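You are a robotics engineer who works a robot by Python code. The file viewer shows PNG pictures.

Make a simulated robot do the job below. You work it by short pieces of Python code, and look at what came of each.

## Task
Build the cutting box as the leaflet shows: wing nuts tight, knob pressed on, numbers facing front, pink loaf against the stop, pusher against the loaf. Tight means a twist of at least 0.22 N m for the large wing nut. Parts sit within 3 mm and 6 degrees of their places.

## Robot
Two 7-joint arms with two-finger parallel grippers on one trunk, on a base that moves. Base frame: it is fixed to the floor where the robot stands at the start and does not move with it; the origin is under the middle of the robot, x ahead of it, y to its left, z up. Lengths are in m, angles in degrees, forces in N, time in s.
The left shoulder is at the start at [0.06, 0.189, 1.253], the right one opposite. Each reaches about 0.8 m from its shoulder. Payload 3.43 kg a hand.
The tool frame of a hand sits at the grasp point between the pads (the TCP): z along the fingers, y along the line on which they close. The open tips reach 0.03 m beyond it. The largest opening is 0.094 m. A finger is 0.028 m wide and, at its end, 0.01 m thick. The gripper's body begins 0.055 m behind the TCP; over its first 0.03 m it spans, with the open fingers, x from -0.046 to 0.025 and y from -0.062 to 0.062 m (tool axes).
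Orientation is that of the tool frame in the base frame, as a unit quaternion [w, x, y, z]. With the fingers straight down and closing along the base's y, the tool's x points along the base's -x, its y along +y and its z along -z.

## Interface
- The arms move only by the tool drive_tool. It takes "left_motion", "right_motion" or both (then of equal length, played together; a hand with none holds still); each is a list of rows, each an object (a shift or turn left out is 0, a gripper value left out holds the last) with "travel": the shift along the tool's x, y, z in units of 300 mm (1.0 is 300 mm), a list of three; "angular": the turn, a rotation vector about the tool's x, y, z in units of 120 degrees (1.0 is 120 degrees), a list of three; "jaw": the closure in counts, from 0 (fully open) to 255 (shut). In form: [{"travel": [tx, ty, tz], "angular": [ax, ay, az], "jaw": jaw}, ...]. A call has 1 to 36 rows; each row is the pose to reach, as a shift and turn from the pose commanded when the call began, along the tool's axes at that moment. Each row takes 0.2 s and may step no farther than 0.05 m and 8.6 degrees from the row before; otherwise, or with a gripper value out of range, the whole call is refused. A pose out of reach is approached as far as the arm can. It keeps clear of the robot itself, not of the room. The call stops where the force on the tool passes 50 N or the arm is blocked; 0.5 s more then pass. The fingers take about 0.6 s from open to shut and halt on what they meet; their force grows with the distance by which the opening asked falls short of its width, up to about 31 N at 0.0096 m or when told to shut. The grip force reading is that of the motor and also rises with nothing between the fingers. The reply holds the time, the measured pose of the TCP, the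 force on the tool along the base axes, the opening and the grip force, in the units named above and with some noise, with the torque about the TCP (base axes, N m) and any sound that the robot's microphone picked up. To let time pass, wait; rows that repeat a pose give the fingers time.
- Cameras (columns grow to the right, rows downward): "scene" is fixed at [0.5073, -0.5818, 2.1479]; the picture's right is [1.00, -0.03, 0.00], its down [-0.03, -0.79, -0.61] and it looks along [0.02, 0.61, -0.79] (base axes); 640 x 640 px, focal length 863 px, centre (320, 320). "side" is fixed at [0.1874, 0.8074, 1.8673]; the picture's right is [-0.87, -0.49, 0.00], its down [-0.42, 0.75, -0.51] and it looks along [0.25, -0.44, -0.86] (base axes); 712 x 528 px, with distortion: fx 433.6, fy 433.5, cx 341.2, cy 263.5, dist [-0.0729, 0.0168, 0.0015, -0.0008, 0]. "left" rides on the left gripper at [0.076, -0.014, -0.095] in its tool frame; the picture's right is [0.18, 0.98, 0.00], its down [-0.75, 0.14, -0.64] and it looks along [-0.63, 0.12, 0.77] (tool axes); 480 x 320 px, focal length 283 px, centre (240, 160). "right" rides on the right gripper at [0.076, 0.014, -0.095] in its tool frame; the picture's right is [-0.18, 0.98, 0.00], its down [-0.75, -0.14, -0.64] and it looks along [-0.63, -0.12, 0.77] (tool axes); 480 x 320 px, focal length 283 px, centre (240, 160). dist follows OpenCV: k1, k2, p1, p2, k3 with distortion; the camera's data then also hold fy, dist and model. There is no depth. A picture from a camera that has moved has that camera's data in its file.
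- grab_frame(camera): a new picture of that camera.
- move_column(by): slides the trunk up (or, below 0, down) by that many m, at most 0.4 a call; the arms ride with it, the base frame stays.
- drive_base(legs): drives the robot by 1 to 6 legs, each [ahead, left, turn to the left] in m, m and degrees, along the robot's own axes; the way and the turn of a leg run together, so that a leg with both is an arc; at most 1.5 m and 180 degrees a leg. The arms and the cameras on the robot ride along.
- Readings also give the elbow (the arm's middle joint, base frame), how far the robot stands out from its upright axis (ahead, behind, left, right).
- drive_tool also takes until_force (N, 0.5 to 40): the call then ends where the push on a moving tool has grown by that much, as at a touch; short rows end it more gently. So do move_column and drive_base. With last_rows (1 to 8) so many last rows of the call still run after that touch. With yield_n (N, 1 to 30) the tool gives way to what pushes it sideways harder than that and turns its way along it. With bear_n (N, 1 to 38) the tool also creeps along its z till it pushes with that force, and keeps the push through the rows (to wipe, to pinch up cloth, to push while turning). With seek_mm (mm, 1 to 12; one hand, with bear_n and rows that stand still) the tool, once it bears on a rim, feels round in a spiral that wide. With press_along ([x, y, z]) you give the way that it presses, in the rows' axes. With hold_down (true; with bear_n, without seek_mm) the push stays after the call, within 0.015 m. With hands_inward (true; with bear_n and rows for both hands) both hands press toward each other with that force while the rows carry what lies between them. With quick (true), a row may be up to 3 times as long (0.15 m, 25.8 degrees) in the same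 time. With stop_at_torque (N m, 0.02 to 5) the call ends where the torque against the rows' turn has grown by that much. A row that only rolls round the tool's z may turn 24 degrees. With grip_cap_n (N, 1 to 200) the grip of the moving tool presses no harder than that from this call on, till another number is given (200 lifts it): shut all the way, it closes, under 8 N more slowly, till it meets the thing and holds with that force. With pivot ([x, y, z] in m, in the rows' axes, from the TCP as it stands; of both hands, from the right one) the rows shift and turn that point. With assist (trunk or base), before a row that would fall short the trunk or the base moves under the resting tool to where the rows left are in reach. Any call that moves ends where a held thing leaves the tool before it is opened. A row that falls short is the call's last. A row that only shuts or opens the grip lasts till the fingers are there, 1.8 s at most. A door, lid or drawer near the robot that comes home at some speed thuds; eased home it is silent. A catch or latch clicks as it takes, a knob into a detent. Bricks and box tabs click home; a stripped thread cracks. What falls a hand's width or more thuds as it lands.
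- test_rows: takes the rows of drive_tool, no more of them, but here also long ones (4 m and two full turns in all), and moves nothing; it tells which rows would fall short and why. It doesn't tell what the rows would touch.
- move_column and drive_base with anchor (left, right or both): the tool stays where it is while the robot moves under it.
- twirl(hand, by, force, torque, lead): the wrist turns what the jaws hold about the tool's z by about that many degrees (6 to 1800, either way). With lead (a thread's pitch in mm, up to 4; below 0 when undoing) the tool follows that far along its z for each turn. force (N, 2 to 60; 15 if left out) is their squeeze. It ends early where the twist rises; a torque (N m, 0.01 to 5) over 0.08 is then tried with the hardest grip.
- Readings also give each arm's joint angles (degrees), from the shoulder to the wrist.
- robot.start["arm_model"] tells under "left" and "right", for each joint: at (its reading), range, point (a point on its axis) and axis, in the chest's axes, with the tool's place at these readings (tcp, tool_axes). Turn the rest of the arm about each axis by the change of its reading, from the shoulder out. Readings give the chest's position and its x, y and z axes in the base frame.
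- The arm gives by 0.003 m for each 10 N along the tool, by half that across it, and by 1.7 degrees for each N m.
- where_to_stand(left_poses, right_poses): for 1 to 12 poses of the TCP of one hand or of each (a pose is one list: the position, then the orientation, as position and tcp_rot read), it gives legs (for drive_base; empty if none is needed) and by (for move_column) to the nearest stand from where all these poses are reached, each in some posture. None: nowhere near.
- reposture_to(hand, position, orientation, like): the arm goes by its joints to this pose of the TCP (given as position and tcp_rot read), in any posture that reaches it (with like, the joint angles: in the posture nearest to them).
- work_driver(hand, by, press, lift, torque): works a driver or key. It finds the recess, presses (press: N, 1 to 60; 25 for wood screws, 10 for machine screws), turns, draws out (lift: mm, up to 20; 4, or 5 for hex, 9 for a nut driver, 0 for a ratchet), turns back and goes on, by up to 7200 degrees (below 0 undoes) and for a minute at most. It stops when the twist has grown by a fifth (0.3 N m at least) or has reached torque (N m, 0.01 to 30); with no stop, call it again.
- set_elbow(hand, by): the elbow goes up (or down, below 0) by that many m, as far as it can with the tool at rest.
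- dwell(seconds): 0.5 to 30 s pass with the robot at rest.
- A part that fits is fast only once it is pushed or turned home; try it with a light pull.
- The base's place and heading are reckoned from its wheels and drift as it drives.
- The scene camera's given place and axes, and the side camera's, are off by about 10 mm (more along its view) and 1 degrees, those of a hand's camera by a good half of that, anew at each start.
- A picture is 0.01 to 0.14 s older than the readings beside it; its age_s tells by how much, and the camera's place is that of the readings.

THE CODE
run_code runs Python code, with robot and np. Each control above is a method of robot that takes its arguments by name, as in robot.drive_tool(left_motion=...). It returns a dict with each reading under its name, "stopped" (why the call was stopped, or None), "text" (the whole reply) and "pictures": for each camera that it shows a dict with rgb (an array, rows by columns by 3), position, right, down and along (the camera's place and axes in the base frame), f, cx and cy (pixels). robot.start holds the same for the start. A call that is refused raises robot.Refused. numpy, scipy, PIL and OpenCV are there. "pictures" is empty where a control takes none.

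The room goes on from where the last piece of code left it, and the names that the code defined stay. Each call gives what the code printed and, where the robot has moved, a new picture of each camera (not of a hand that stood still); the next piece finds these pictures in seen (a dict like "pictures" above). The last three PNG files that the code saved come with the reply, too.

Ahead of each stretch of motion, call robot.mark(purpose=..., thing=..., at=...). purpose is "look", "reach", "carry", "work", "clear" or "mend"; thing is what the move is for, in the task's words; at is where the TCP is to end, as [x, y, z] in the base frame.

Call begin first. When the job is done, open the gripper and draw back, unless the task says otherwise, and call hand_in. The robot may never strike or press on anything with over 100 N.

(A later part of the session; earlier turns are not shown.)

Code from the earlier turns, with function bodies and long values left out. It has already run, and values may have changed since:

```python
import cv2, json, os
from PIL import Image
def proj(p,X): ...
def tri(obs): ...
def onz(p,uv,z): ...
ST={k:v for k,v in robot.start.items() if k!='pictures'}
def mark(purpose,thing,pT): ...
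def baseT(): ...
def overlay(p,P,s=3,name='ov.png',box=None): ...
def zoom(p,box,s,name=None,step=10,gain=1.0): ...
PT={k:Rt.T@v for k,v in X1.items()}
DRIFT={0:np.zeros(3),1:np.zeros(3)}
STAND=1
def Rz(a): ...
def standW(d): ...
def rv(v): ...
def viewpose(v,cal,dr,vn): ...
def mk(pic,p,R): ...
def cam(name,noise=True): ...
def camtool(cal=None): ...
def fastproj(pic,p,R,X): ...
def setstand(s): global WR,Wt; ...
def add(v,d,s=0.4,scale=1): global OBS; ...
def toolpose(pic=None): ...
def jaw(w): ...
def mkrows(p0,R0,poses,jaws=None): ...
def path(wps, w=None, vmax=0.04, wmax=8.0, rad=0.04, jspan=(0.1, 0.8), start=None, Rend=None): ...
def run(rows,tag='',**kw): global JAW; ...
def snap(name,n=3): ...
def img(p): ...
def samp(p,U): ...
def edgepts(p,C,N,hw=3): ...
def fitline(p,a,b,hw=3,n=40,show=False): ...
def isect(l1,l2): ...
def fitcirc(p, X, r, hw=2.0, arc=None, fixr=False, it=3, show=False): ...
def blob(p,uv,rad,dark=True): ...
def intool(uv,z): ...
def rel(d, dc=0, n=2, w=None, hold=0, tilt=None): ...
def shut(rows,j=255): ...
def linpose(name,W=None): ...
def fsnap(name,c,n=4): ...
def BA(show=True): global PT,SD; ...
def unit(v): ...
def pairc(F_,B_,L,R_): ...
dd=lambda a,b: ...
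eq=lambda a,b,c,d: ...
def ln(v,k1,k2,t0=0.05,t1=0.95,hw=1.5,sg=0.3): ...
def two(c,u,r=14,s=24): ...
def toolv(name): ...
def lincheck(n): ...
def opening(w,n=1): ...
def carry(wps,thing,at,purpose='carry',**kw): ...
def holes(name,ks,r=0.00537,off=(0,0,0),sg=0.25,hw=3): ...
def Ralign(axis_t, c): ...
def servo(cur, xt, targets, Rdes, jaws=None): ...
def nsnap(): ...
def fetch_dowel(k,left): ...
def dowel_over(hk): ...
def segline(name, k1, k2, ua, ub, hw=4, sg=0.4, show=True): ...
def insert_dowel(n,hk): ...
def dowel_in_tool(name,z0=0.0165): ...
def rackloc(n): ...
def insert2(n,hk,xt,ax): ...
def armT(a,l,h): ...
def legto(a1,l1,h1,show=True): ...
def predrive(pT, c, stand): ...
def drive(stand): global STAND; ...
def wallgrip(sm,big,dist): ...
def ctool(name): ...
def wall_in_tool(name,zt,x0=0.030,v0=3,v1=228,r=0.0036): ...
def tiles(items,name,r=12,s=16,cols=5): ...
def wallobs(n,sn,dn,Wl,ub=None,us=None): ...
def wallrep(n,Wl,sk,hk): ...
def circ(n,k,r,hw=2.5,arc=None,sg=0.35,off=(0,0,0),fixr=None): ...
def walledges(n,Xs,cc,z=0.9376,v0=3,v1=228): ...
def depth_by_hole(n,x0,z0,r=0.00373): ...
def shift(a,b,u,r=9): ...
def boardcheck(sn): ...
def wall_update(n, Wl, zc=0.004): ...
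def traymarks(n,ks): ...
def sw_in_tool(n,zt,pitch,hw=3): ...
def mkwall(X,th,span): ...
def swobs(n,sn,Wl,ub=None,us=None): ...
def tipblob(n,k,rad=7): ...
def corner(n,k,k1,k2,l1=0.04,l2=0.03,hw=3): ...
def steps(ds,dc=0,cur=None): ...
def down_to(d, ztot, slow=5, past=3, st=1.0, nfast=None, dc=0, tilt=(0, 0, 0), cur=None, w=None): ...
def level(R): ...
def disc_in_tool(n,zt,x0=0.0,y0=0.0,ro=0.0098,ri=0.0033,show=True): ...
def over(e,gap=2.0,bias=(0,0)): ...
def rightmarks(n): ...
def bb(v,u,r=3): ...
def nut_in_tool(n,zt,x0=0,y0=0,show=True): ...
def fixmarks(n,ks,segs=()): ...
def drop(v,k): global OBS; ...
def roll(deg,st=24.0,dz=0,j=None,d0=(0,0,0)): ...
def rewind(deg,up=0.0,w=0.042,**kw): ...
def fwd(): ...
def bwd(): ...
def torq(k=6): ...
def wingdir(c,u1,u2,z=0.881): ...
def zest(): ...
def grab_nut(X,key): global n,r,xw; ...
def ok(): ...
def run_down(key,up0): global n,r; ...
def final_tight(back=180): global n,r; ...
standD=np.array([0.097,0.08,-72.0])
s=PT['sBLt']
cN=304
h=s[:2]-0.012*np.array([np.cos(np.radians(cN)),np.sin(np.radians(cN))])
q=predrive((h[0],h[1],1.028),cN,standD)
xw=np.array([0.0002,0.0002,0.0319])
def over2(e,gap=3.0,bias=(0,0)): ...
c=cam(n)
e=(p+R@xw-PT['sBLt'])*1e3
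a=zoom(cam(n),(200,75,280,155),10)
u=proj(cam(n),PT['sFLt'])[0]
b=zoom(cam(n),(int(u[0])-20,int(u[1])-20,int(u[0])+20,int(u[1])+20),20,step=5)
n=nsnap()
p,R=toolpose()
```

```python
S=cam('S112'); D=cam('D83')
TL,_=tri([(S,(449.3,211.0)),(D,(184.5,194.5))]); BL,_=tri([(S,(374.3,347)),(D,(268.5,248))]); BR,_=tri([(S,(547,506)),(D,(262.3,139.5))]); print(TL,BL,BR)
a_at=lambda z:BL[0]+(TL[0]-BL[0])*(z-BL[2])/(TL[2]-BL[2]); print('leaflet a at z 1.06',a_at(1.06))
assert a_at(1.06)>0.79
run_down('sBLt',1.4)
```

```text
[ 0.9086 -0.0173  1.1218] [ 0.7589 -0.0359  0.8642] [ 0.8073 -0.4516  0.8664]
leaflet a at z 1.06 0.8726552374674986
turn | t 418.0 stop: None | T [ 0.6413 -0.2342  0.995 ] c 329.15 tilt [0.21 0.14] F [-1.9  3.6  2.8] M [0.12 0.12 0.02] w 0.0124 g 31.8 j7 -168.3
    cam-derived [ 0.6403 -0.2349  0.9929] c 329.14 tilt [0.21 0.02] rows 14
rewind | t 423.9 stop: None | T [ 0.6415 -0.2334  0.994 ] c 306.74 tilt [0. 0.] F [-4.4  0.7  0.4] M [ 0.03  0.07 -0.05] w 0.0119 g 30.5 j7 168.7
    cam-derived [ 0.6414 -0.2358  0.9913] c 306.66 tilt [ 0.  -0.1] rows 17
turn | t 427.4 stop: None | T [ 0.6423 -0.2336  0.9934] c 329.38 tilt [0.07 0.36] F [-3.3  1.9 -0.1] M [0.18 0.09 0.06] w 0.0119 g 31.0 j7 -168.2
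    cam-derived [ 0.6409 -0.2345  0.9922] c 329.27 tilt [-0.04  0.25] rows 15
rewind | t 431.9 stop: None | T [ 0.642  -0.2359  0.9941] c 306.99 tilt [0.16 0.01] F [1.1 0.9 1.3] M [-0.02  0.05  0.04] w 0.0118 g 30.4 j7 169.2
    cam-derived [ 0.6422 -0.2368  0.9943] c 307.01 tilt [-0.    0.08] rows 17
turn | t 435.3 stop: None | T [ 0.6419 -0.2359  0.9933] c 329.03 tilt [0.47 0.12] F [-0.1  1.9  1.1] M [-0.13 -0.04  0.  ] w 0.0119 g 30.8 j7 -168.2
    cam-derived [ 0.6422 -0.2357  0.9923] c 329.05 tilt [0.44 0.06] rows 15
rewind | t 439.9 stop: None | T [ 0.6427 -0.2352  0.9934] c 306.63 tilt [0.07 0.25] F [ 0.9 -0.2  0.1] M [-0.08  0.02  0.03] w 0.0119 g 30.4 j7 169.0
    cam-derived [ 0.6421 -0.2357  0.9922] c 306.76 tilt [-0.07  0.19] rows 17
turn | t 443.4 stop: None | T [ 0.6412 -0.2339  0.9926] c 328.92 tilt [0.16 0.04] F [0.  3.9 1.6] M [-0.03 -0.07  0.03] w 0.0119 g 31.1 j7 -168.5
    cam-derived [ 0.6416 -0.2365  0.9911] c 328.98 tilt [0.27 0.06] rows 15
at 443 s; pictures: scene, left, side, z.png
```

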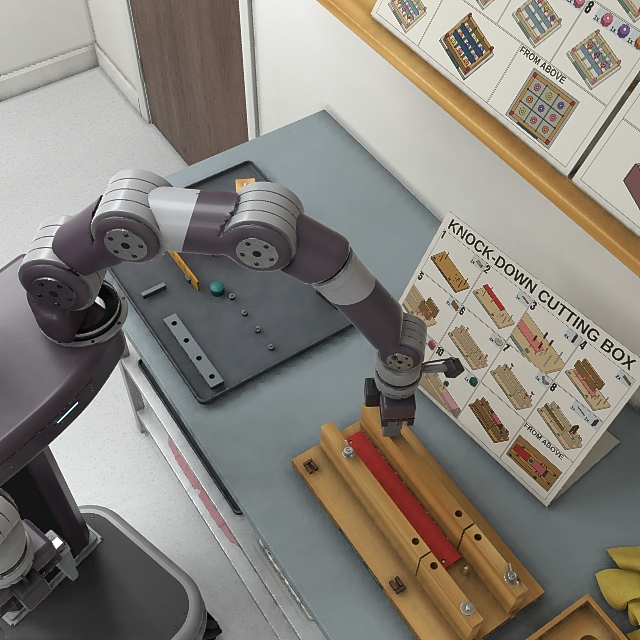

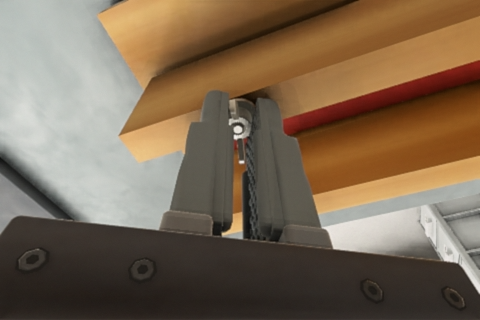

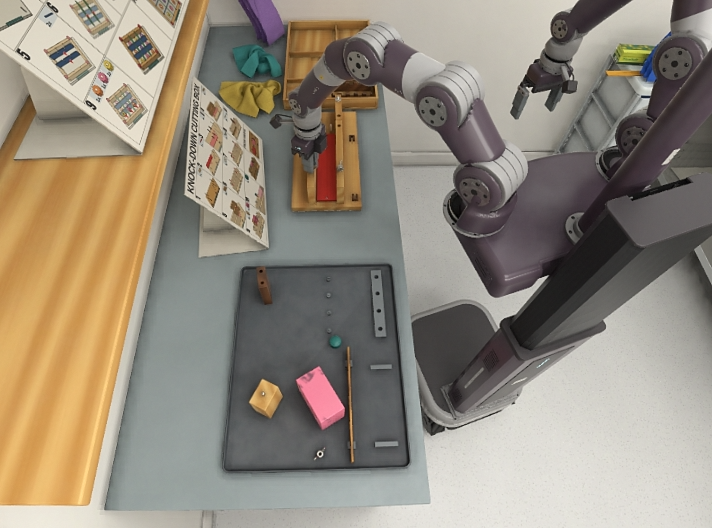

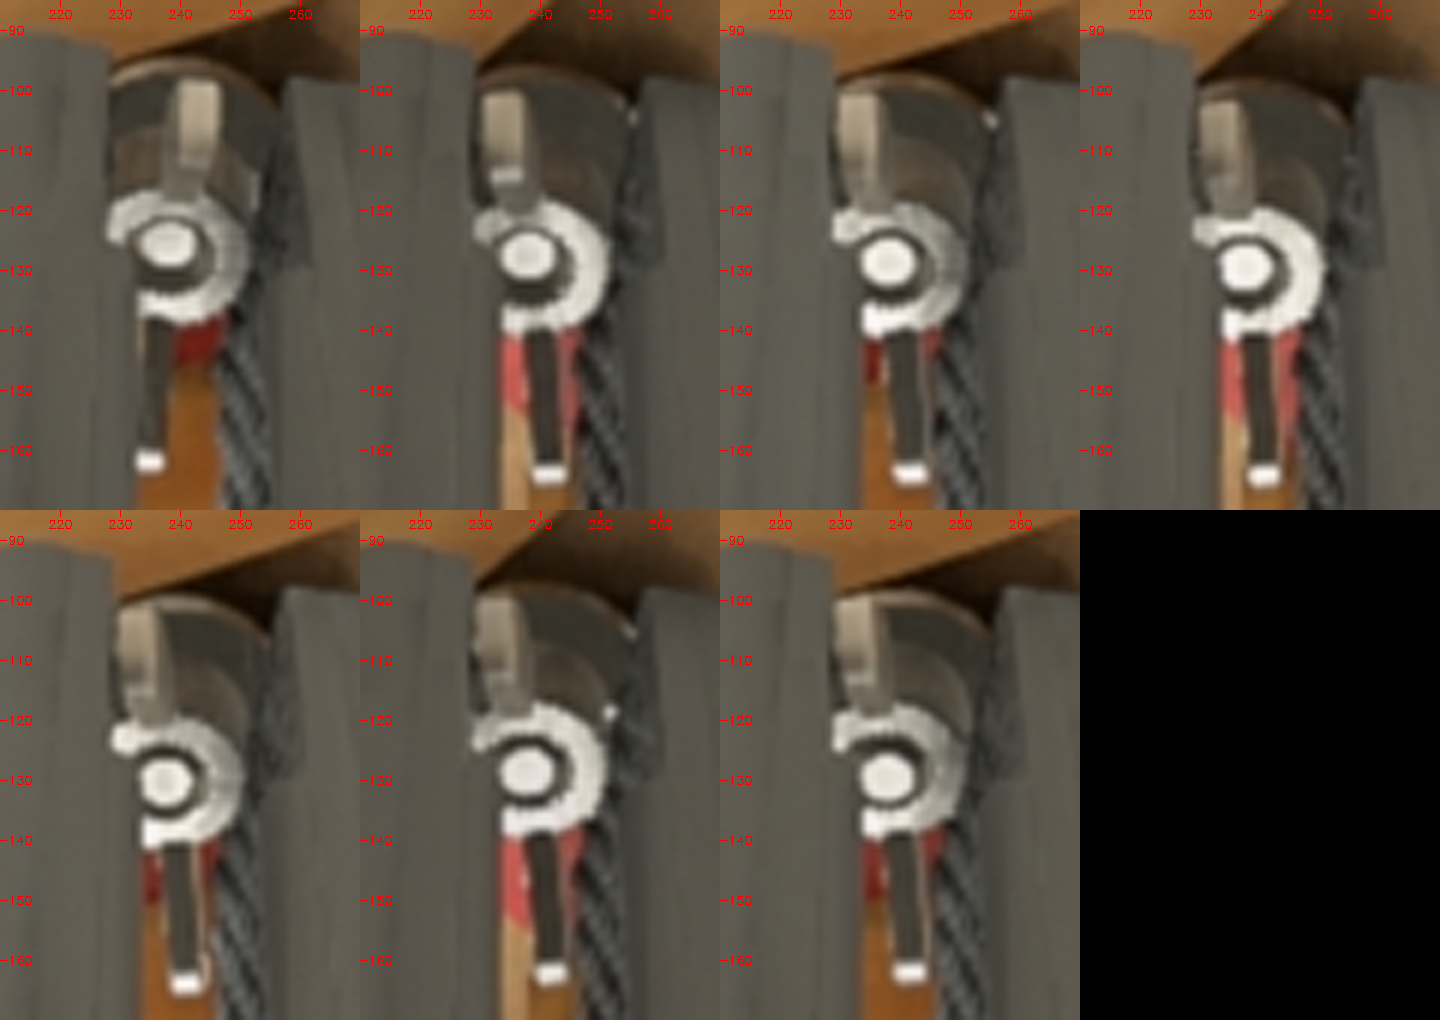

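```python
final_tight()
```

```text
rewind | t 446.7 stop: None | T [ 0.6419 -0.2355  0.9925] c 149.49 tilt [ 0.36 -0.07] F [2.5 0.3 1.4] M [ 0.05 -0.01  0.05] w 0.0119 g 31.1 j7 12.1
    cam-derived [ 0.6412 -0.2363  0.9926] c 149.45 tilt [0.52 0.01] rows 10
tighten | t 450.8 stop: stopped in row 13 (left hand): the torque grew by the amount asked; the commanded pose is now the measured one | T [ 0.642  -0.2362  0.9926] c 83.59 tilt [-0.31  0.1 ] F [ 0.1 -0.5  0.7] M [ 0.07  0.1  -0.01] w 0.0119 g 30.7 j7 -54.6
    ['stopped in row 13 (left hand): the torque grew by the amount asked; the commanded pose is now the measured one']
    cam-derived [ 0.6399 -0.2362  0.9912] c 83.52 tilt [-0.23 -0.04] rows 36
turned 66.7 stopped in row 13 (left hand): the torque grew by the amount asked; the commanded pose is now the measured one []
at 451 s; pictures: scene, left, side, z.png
```

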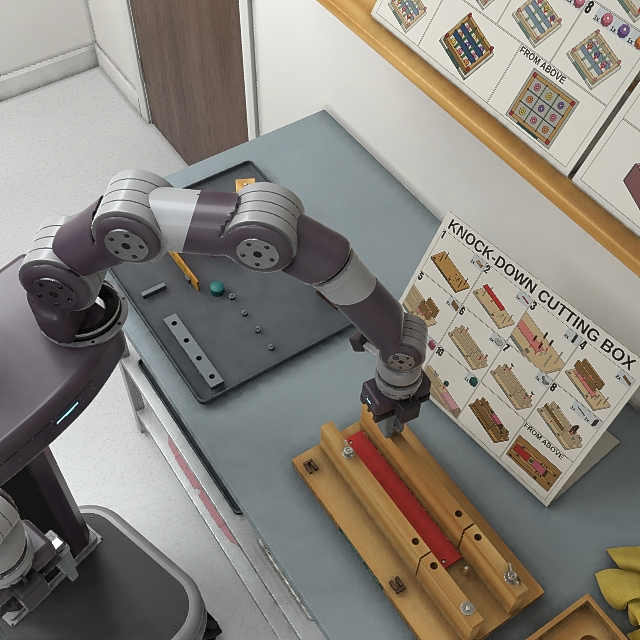

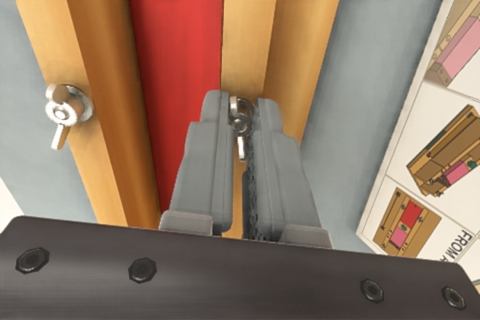

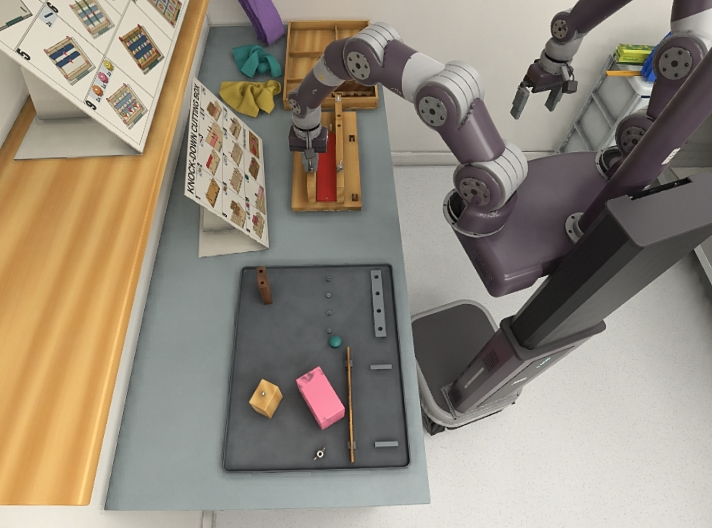

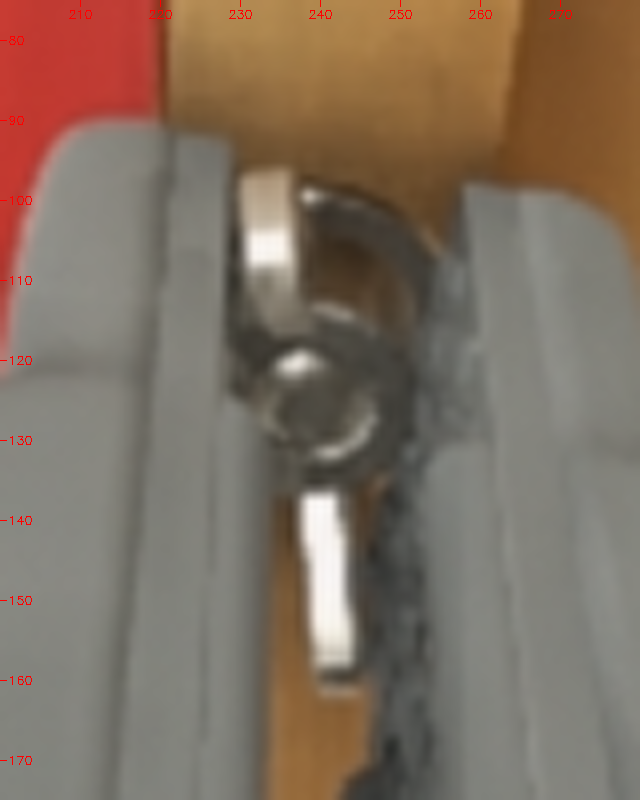

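```python
j0=ST['left_joint angles'][6]
r=run(roll(9,st=1.5),'tighten',stop_at_torque=0.38); print('turned',j0-ST['left_joint angles'][6])
```

```text
tighten | t 451.8 stop: stopped in row 3 (left hand): the torque grew by the amount asked; the commanded pose is now the measured one | T [ 0.6422 -0.2361  0.9925] c 81.69 tilt [-0.62 -0.3 ] F [-0.9  1.2  0.5] M [-0.06 -0.    0.04] w 0.0119 g 30.6 j7 -57.0
    ['stopped in row 3 (left hand): the torque grew by the amount asked; the commanded pose is now the measured one']
    cam-derived [ 0.6414 -0.2367  0.9913] c 81.71 tilt [-0.52 -0.22] rows 6
turned 2.3999999999999986
at 452 s; pictures: scene, side
```

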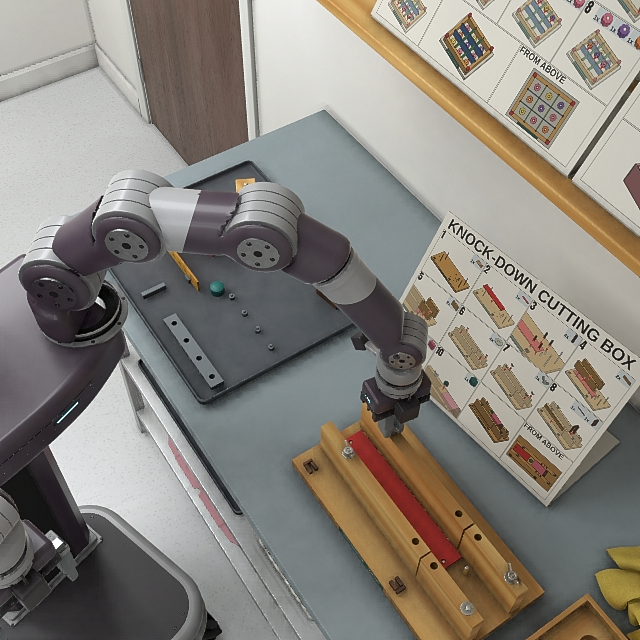

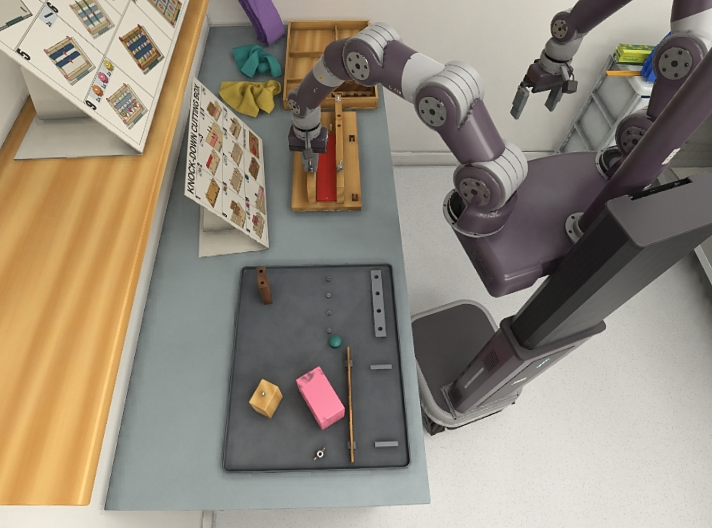

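```python
c=cam('V129')
for uv,z in [((400,127),0.875),((400,121),0.8633),((400,116),0.8633),((340,150),0.875)]: print(uv,onz(c,uv,z))
p,R=toolpose(); mark('clear','wing nut',np.array([p[0],p[1],1.04]))
run(opening(0.024),'open'); n=nsnap(); k=PT['nut3']; p,R=toolpose()
r=carry([(p[0],p[1]+0.002,1.04,None),(k[0],k[1]-0.004,1.04,226.5),(k[0],k[1],0.922,226.5)],'wing nut',np.array([k[0],k[1],0.895]),purpose='reach',rad=0.035,wmax=8.4)
n=nsnap(); print(n); p,R=toolpose()
Image.fromarray(cv2.resize(cam(n)['rgb'],None,fx=3,fy=3,interpolation=cv2.INTER_CUBIC)).save('v.png')
```

```text
(400, 127) [0.6018 0.5227 0.875 ]
(400, 121) [0.5974 0.5284 0.8633]
(400, 116) [0.5971 0.5247 0.8633]
(340, 150) [0.6356 0.5251 0.875 ]
open | t 452.5 stop: None | T [ 0.6423 -0.2362  0.9923] c 81.85 tilt [-0.26 -0.25] F [-0.3 -1.  -0.6] M [-0.02  0.    0.  ] w 0.0239 g 0.0 j7 -56.9
    cam-derived [ 0.6413 -0.2373  0.9913] c 81.74 tilt [-0.18 -0.4 ] rows 1
reach wing nut | t 458.2 stop: None | T [0.6145 0.4929 0.9243] c 226.37 tilt [-0.28  0.31] F [-0.1 -0.3  0.4] M [-0.02  0.02  0.03] w 0.0239 g 0.0 j7 -5.4
    cam-derived [0.6138 0.492  0.923 ] c 226.43 tilt [-0.2   0.41] rows 24
V144
at 458 s; pictures: scene, left, side, v.png
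```

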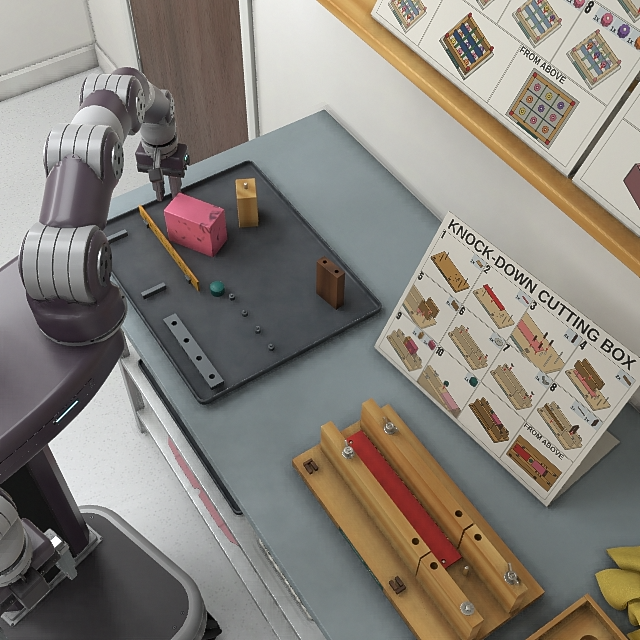

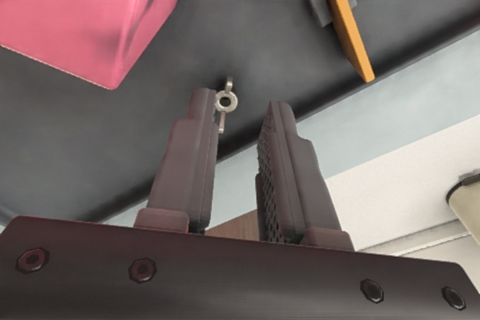

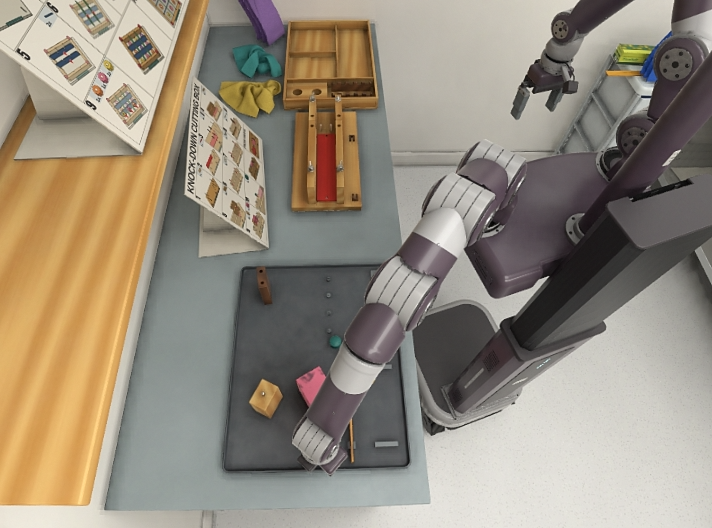

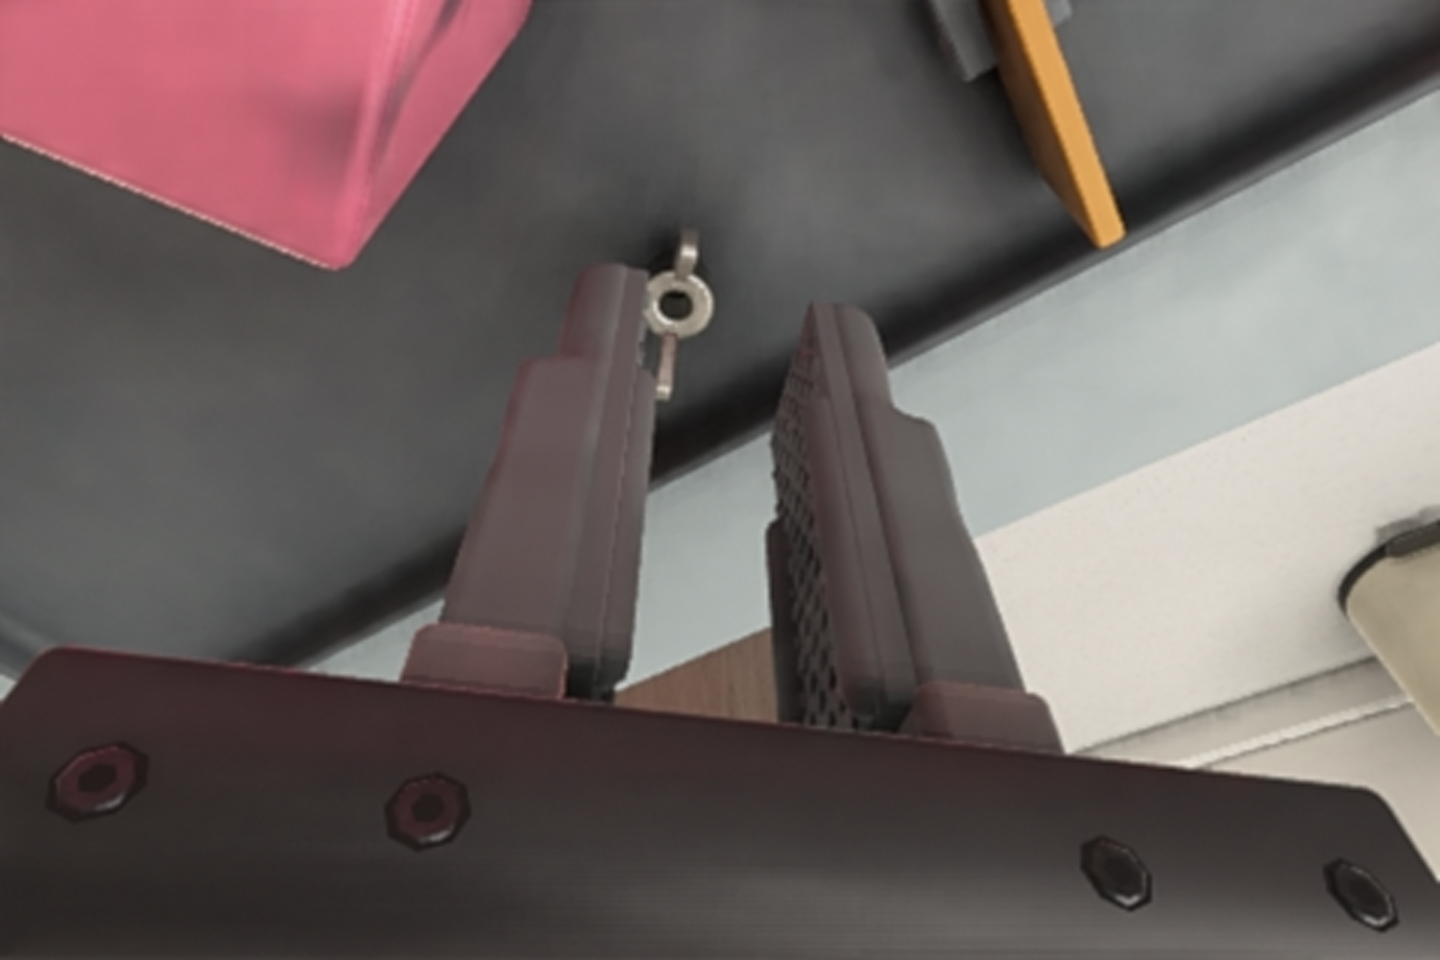

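```python
c=cam(n); u,X,rr=fitcirc(c,onz(c,(225.7,101.3),0.8722),0.0032,hw=3,show=True); add(n,{'nut3':u},0.3); BA(show=False); print(DRIFT[STAND])
p,R=toolv(n); print('loaf corner in tool',R.T@(onz(cam(n),(113,89),0.948)-p))
X,_,_=nut_in_tool(n,zest()-0.8722,x0=-0.002,y0=-0.0063)
mark('reach','wing nut',np.array([PT['nut3'][0],PT['nut3'][1],0.8958]))
grab_nut(X,'nut3')
```

```text
circ [0.6202 0.4896 0.8722] d 6.31 mm mad 0.05 mm
[-0.0005  0.0091  0.0294]
loaf corner in tool [ 0.0366 -0.038  -0.0253]
circ [-0.0025 -0.0066  0.0508] d 6.30 mm mad 0.05 mm
circ [-0.0023 -0.0063  0.0508] d 13.19 mm mad 0.12 mm
down | t 460.2 stop: None | T [0.6209 0.4896 0.8972] c 226.59 tilt [-0.28  0.3 ] F [-0.2  0.5  1.1] M [-0.03  0.01  0.03] w 0.0239 g 0.0 j7 -4.5
    cam-derived [0.619  0.4892 0.896 ] c 226.68 tilt [-0.32  0.22] rows 8
circ [0.0007 0.0017 0.0237] d 6.51 mm mad 0.05 mm
circ [0.0007 0.0017 0.0237] d 13.76 mm mad 0.05 mm
z 0.8959055351419529
grip nut | t 460.8 stop: None | T [0.6211 0.4898 0.897 ] c 226.59 tilt [-0.28  0.3 ] F [ 0.5 -0.6  0. ] M [ 0.01  0.03 -0.01] w 0.0125 g 31.2 j7 -4.5
    cam-derived [0.6193 0.4894 0.8958] c 226.68 tilt [-0.37  0.17] rows 1
circ [0.0006 0.0002 0.0236] d 6.70 mm mad 0.13 mm
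circ [0.0008 0.0009 0.0236] d 13.93 mm mad 0.26 mm
V146 xw [0.0006 0.0002 0.0325]
at 461 s; pictures: scene, left, side, z.png
```

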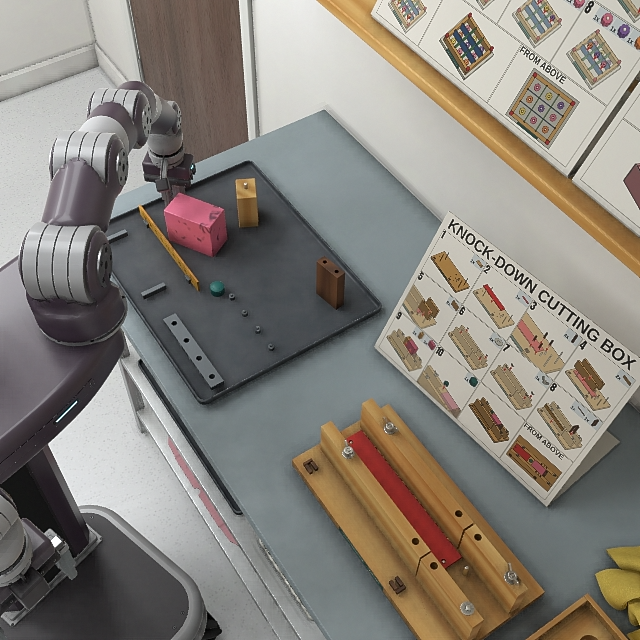

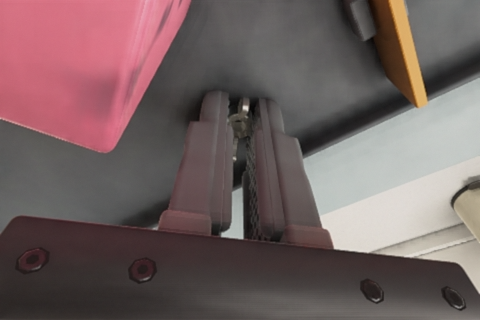

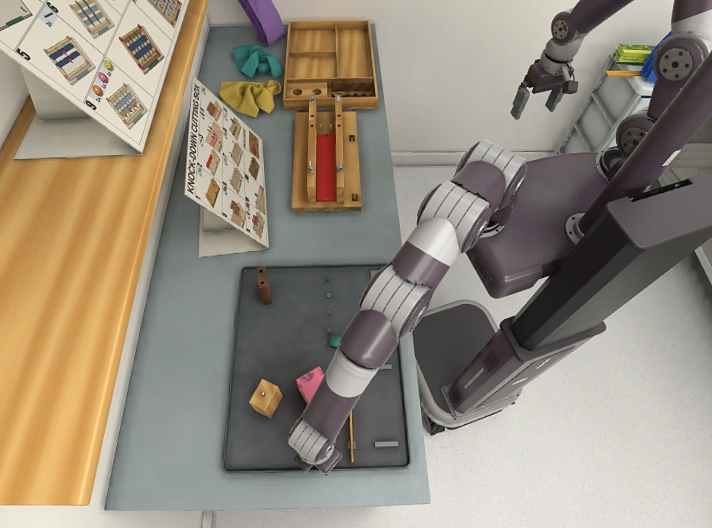

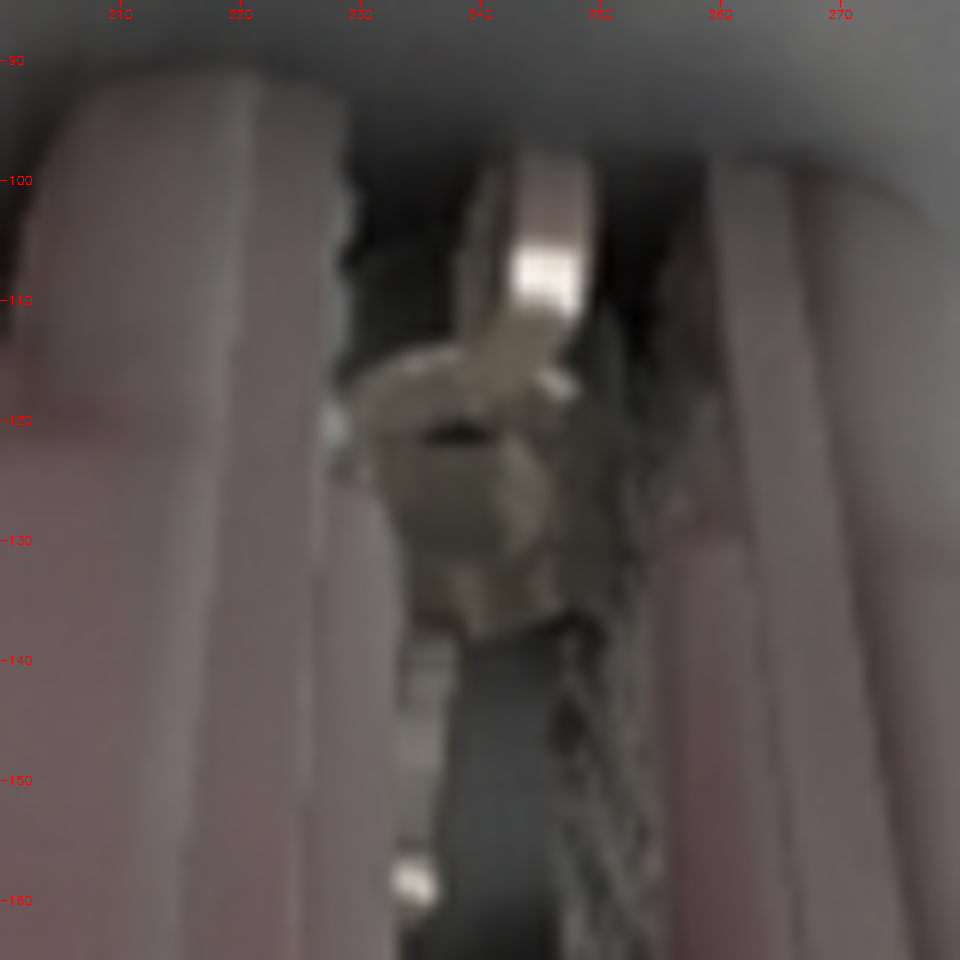

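```python
standE=np.array([0.097,-0.068,-72.0]); s=PT['sFRt']; cN=286
h=s[:2]-0.012*np.array([np.cos(np.radians(cN)),np.sin(np.radians(cN))])
q=predrive((h[0],h[1],1.030),cN,standE); print(q,np.round(baseT(),4))
p,R=toolpose()
r=carry([(p[0],p[1]+0.001,1.04,None),q],'wing nut',np.array([s[0],s[1],1.0]),rad=0.035)
drive(standE)
n=nsnap(); print(n); X,_,_=nut_in_tool(n,0.0236)
Image.fromarray(cv2.resize(cam(n)['rgb'],None,fx=3,fy=3,interpolation=cv2.INTER_CUBIC)).save('v.png')
tiles([(n,proj(cam(n),PT[k])[0]) for k in ['sFRt','spB','pinRt']],'t.png',cols=3,r=20,s=14)
```

```text
(np.float64(0.5522238455164095), np.float64(-0.3786715181671785), 1.03, np.float64(285.4692402461374)) [  0.0971   0.0754 -72.5308]
carry wing nut | t 467.4 stop: None | T [ 0.5545 -0.3793  1.0318] c 285.58 tilt [0.18 0.14] F [ 0.1 -0.   0.2] M [-0.03 -0.01  0.02] w 0.0125 g 31.3 j7 166.3
    cam-derived [ 0.5538 -0.3801  1.0312] c 285.62 tilt [0.18 0.17] rows 28
drive | t 469.4 stop: None | T [ 0.5579 -0.5174  1.0317] c 286.20 tilt [ 0.23 -0.11] F [ 0.   0.4 -0.6] M [ 0.02  0.01 -0.04] w 0.0125 g 30.9 j7 166.1
base [  0.0964  -0.0647 -71.7308]
V147
circ [0.0004 0.0002 0.0236] d 7.32 mm mad 0.08 mm
circ [0.0004 0.0007 0.0236] d 11.99 mm mad 0.20 mm
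at 469 s; pictures: scene, right, left, side, v.png, t.png
```

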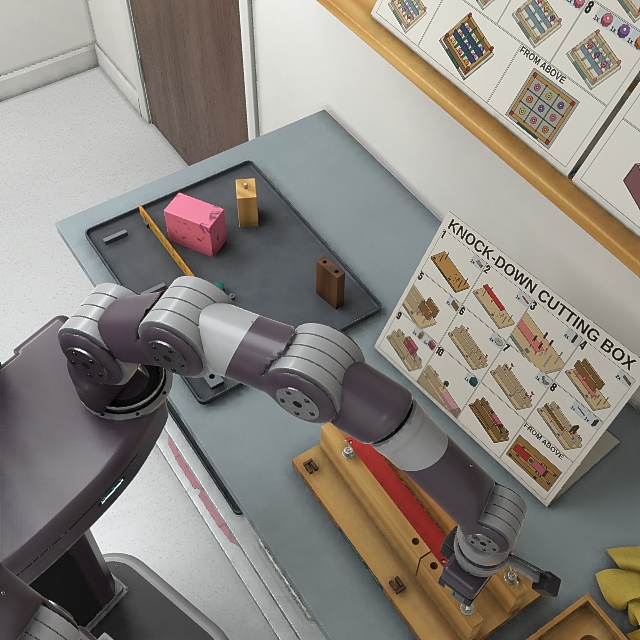

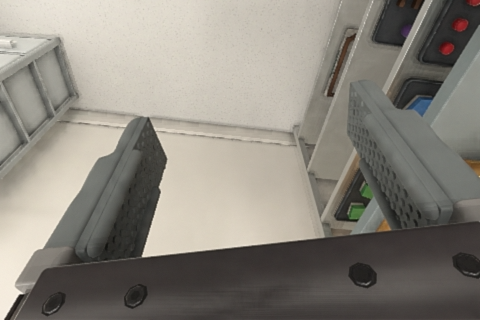

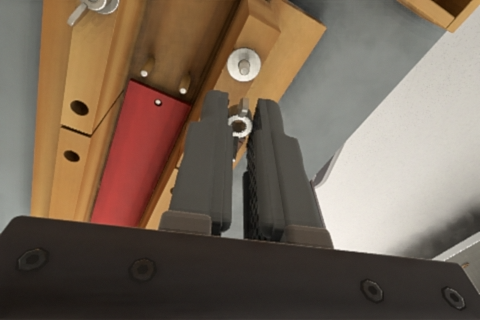

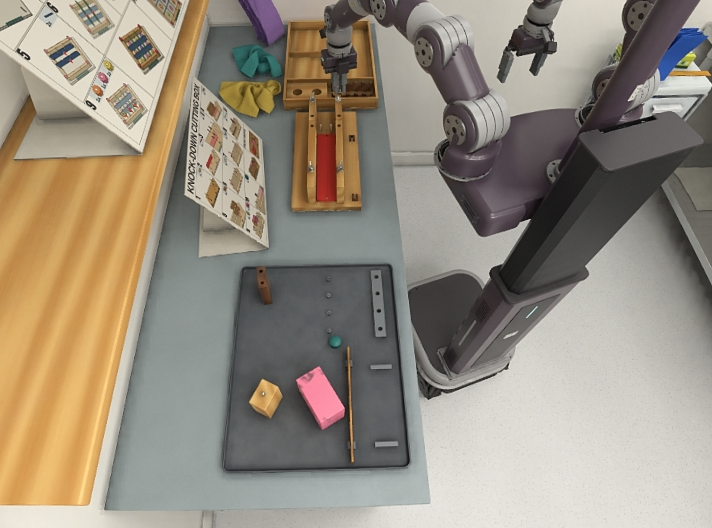

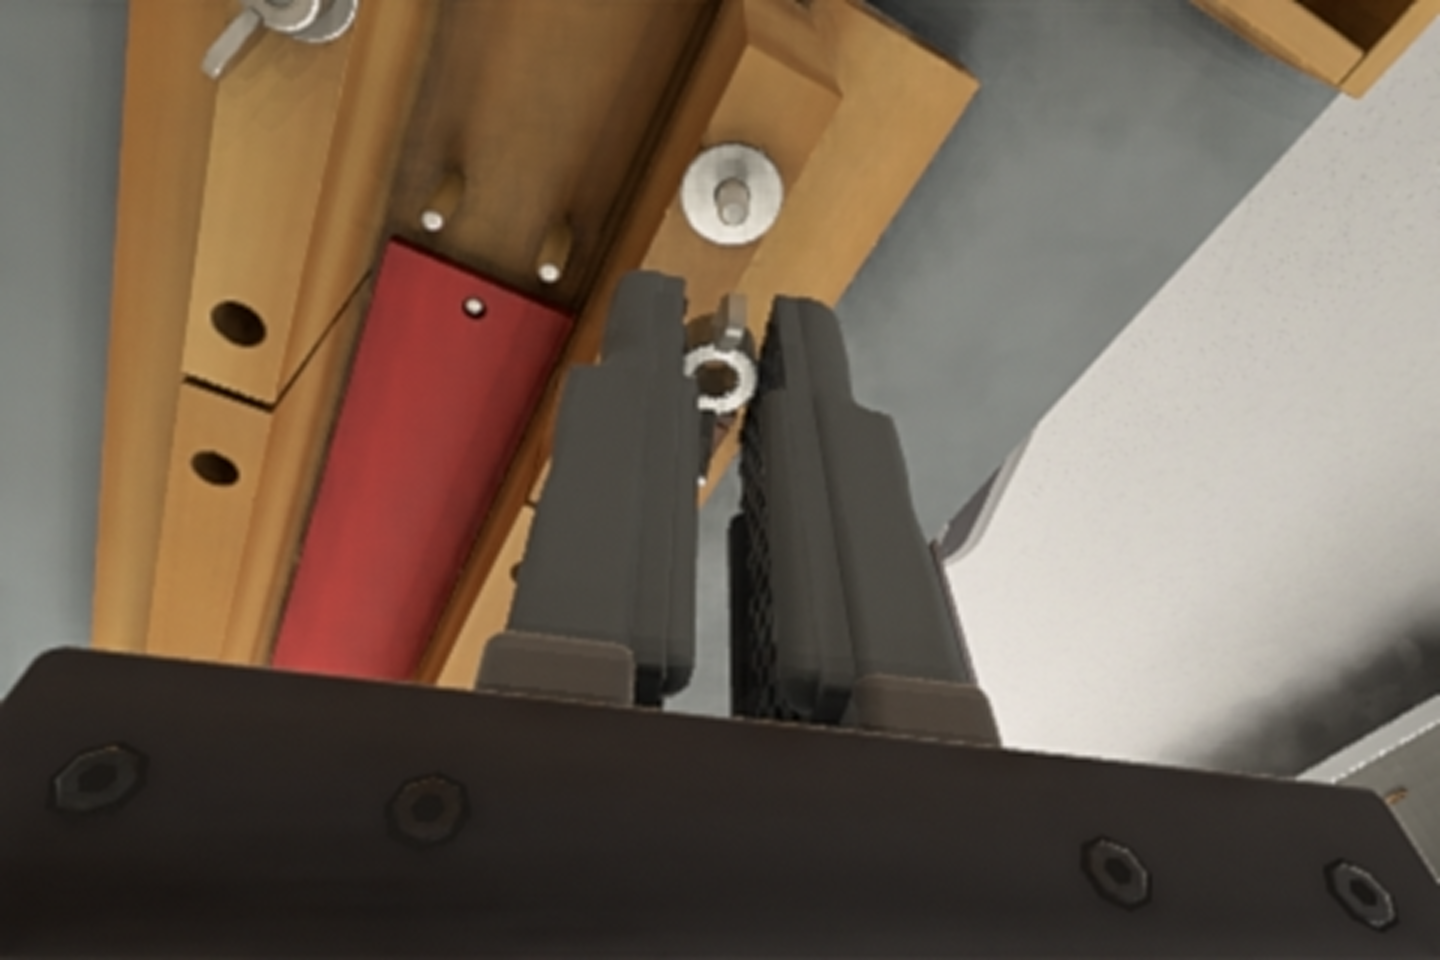

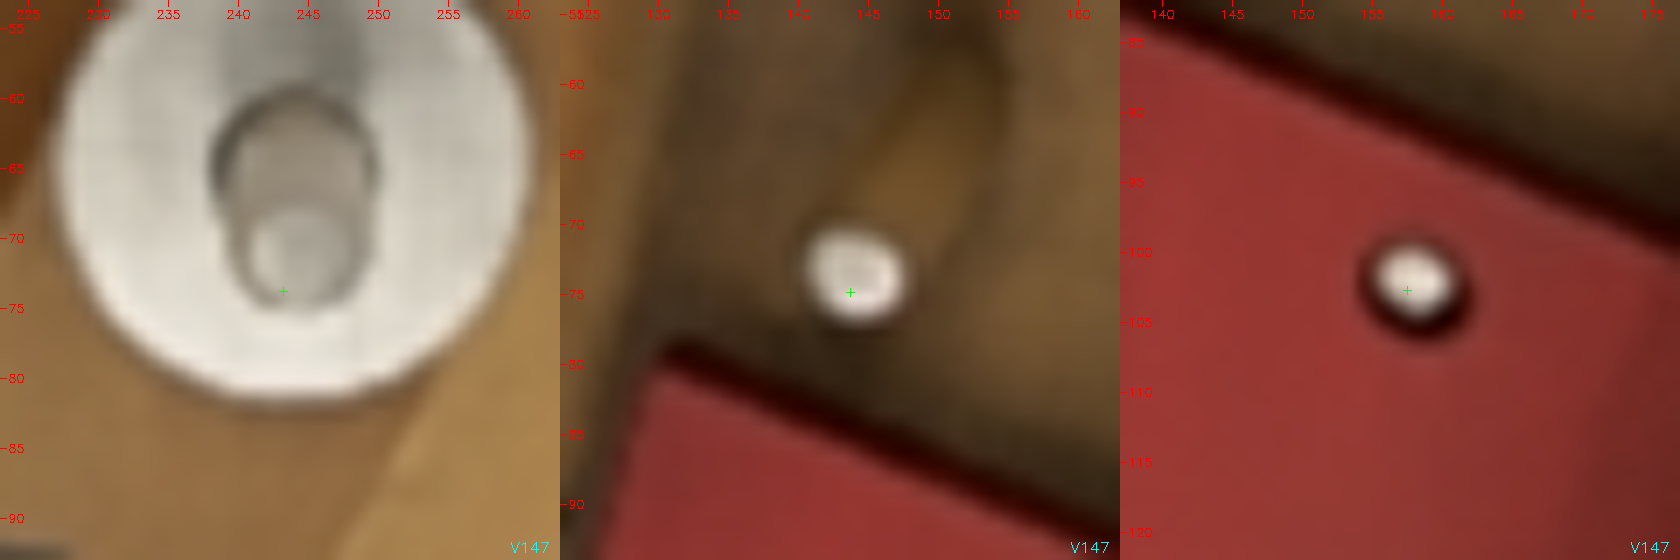

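```python
c=cam(n); add(n,{'sFRt':(244.4,71.3),'spB':(144.2,73.7),'pinRt':(158.0,102.0),'spF':blob(c,(183,90.7),5,dark=False)},0.35); BA(show=False)
fixmarks(n,['WFR','XB','WB'],[('c_BL','c_BR',('v',5),('v',200)),('c_FL','c_FR',('v',35),('v',95))])
xw=np.array([0.0005,0.0002,0.0325])
p,R=toolv(n); e=(p+R@xw-PT['sFRt'])*1e3; print(p,np.degrees(R[:2,2]),'nut - stud',e,proj(cam(n),PT['sFRt']),DRIFT[STAND])
assert 5<np.hypot(*e[:2])<19 and 20<e[2]<34
mark('carry','wing nut',PT['sFRt']+[0,0,0.026])
r=run(over2(e,3.5),'over stud',until_force=3)
n=nsnap(); print(n)
fixmarks(n,['spB','XB','WB'],[('c_BL','c_BR',('v',5),('v',200)),('c_FL','c_FR',('v',50),('v',95))])
circ(n,'WFR',0.0097,hw=3,arc=(cN-95,cN+35),sg=0.4); BA(show=False)
p,R=toolv(n); e=(p+R@xw-PT['sFRt'])*1e3; print(e)
zoom(cam(n),(200,75,280,155),10,'z.png')
```

```text
circ [ 0.5595 -0.529   0.9594] d 19.43 mm mad 0.05 mm
circ [ 0.6413 -0.455   0.9572] d 10.99 mm mad 0.07 mm
circ [ 0.6412 -0.4101  0.9573] d 10.75 mm mad 0.08 mm
line mad 0.12 g 12.6
line mad 0.06 g 23.5
[ 0.5573 -0.5173  1.0305] [ 0.1886 -0.0722] nut - stud [-2.2565 11.5188 28.7595] [[244.3583  71.6084]] [0.0007 0.011  0.0267]
over stud | t 471.0 stop: None | T [ 0.561  -0.528   1.0068] c 286.04 tilt [ 0.16 -0.02] F [0.5 0.5 0.2] M [0.01 0.03 0.  ] w 0.0125 g 31.0 j7 166.4
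    cam-derived [ 0.5605 -0.5287  1.0059] c 286.05 tilt [0.13 0.04] rows 5
V148
circ [ 0.6415 -0.4549  0.9572] d 10.96 mm mad 0.07 mm
circ [ 0.6413 -0.4098  0.9573] d 10.86 mm mad 0.09 mm
line mad 0.12 g 11.3
line mad 0.06 g 21.9
circ [ 0.5598 -0.529   0.9594] d 19.40 mm mad 0.06 mm
[0.6719 0.4128 3.7322]
at 471 s; pictures: scene, left, side, z.png
```

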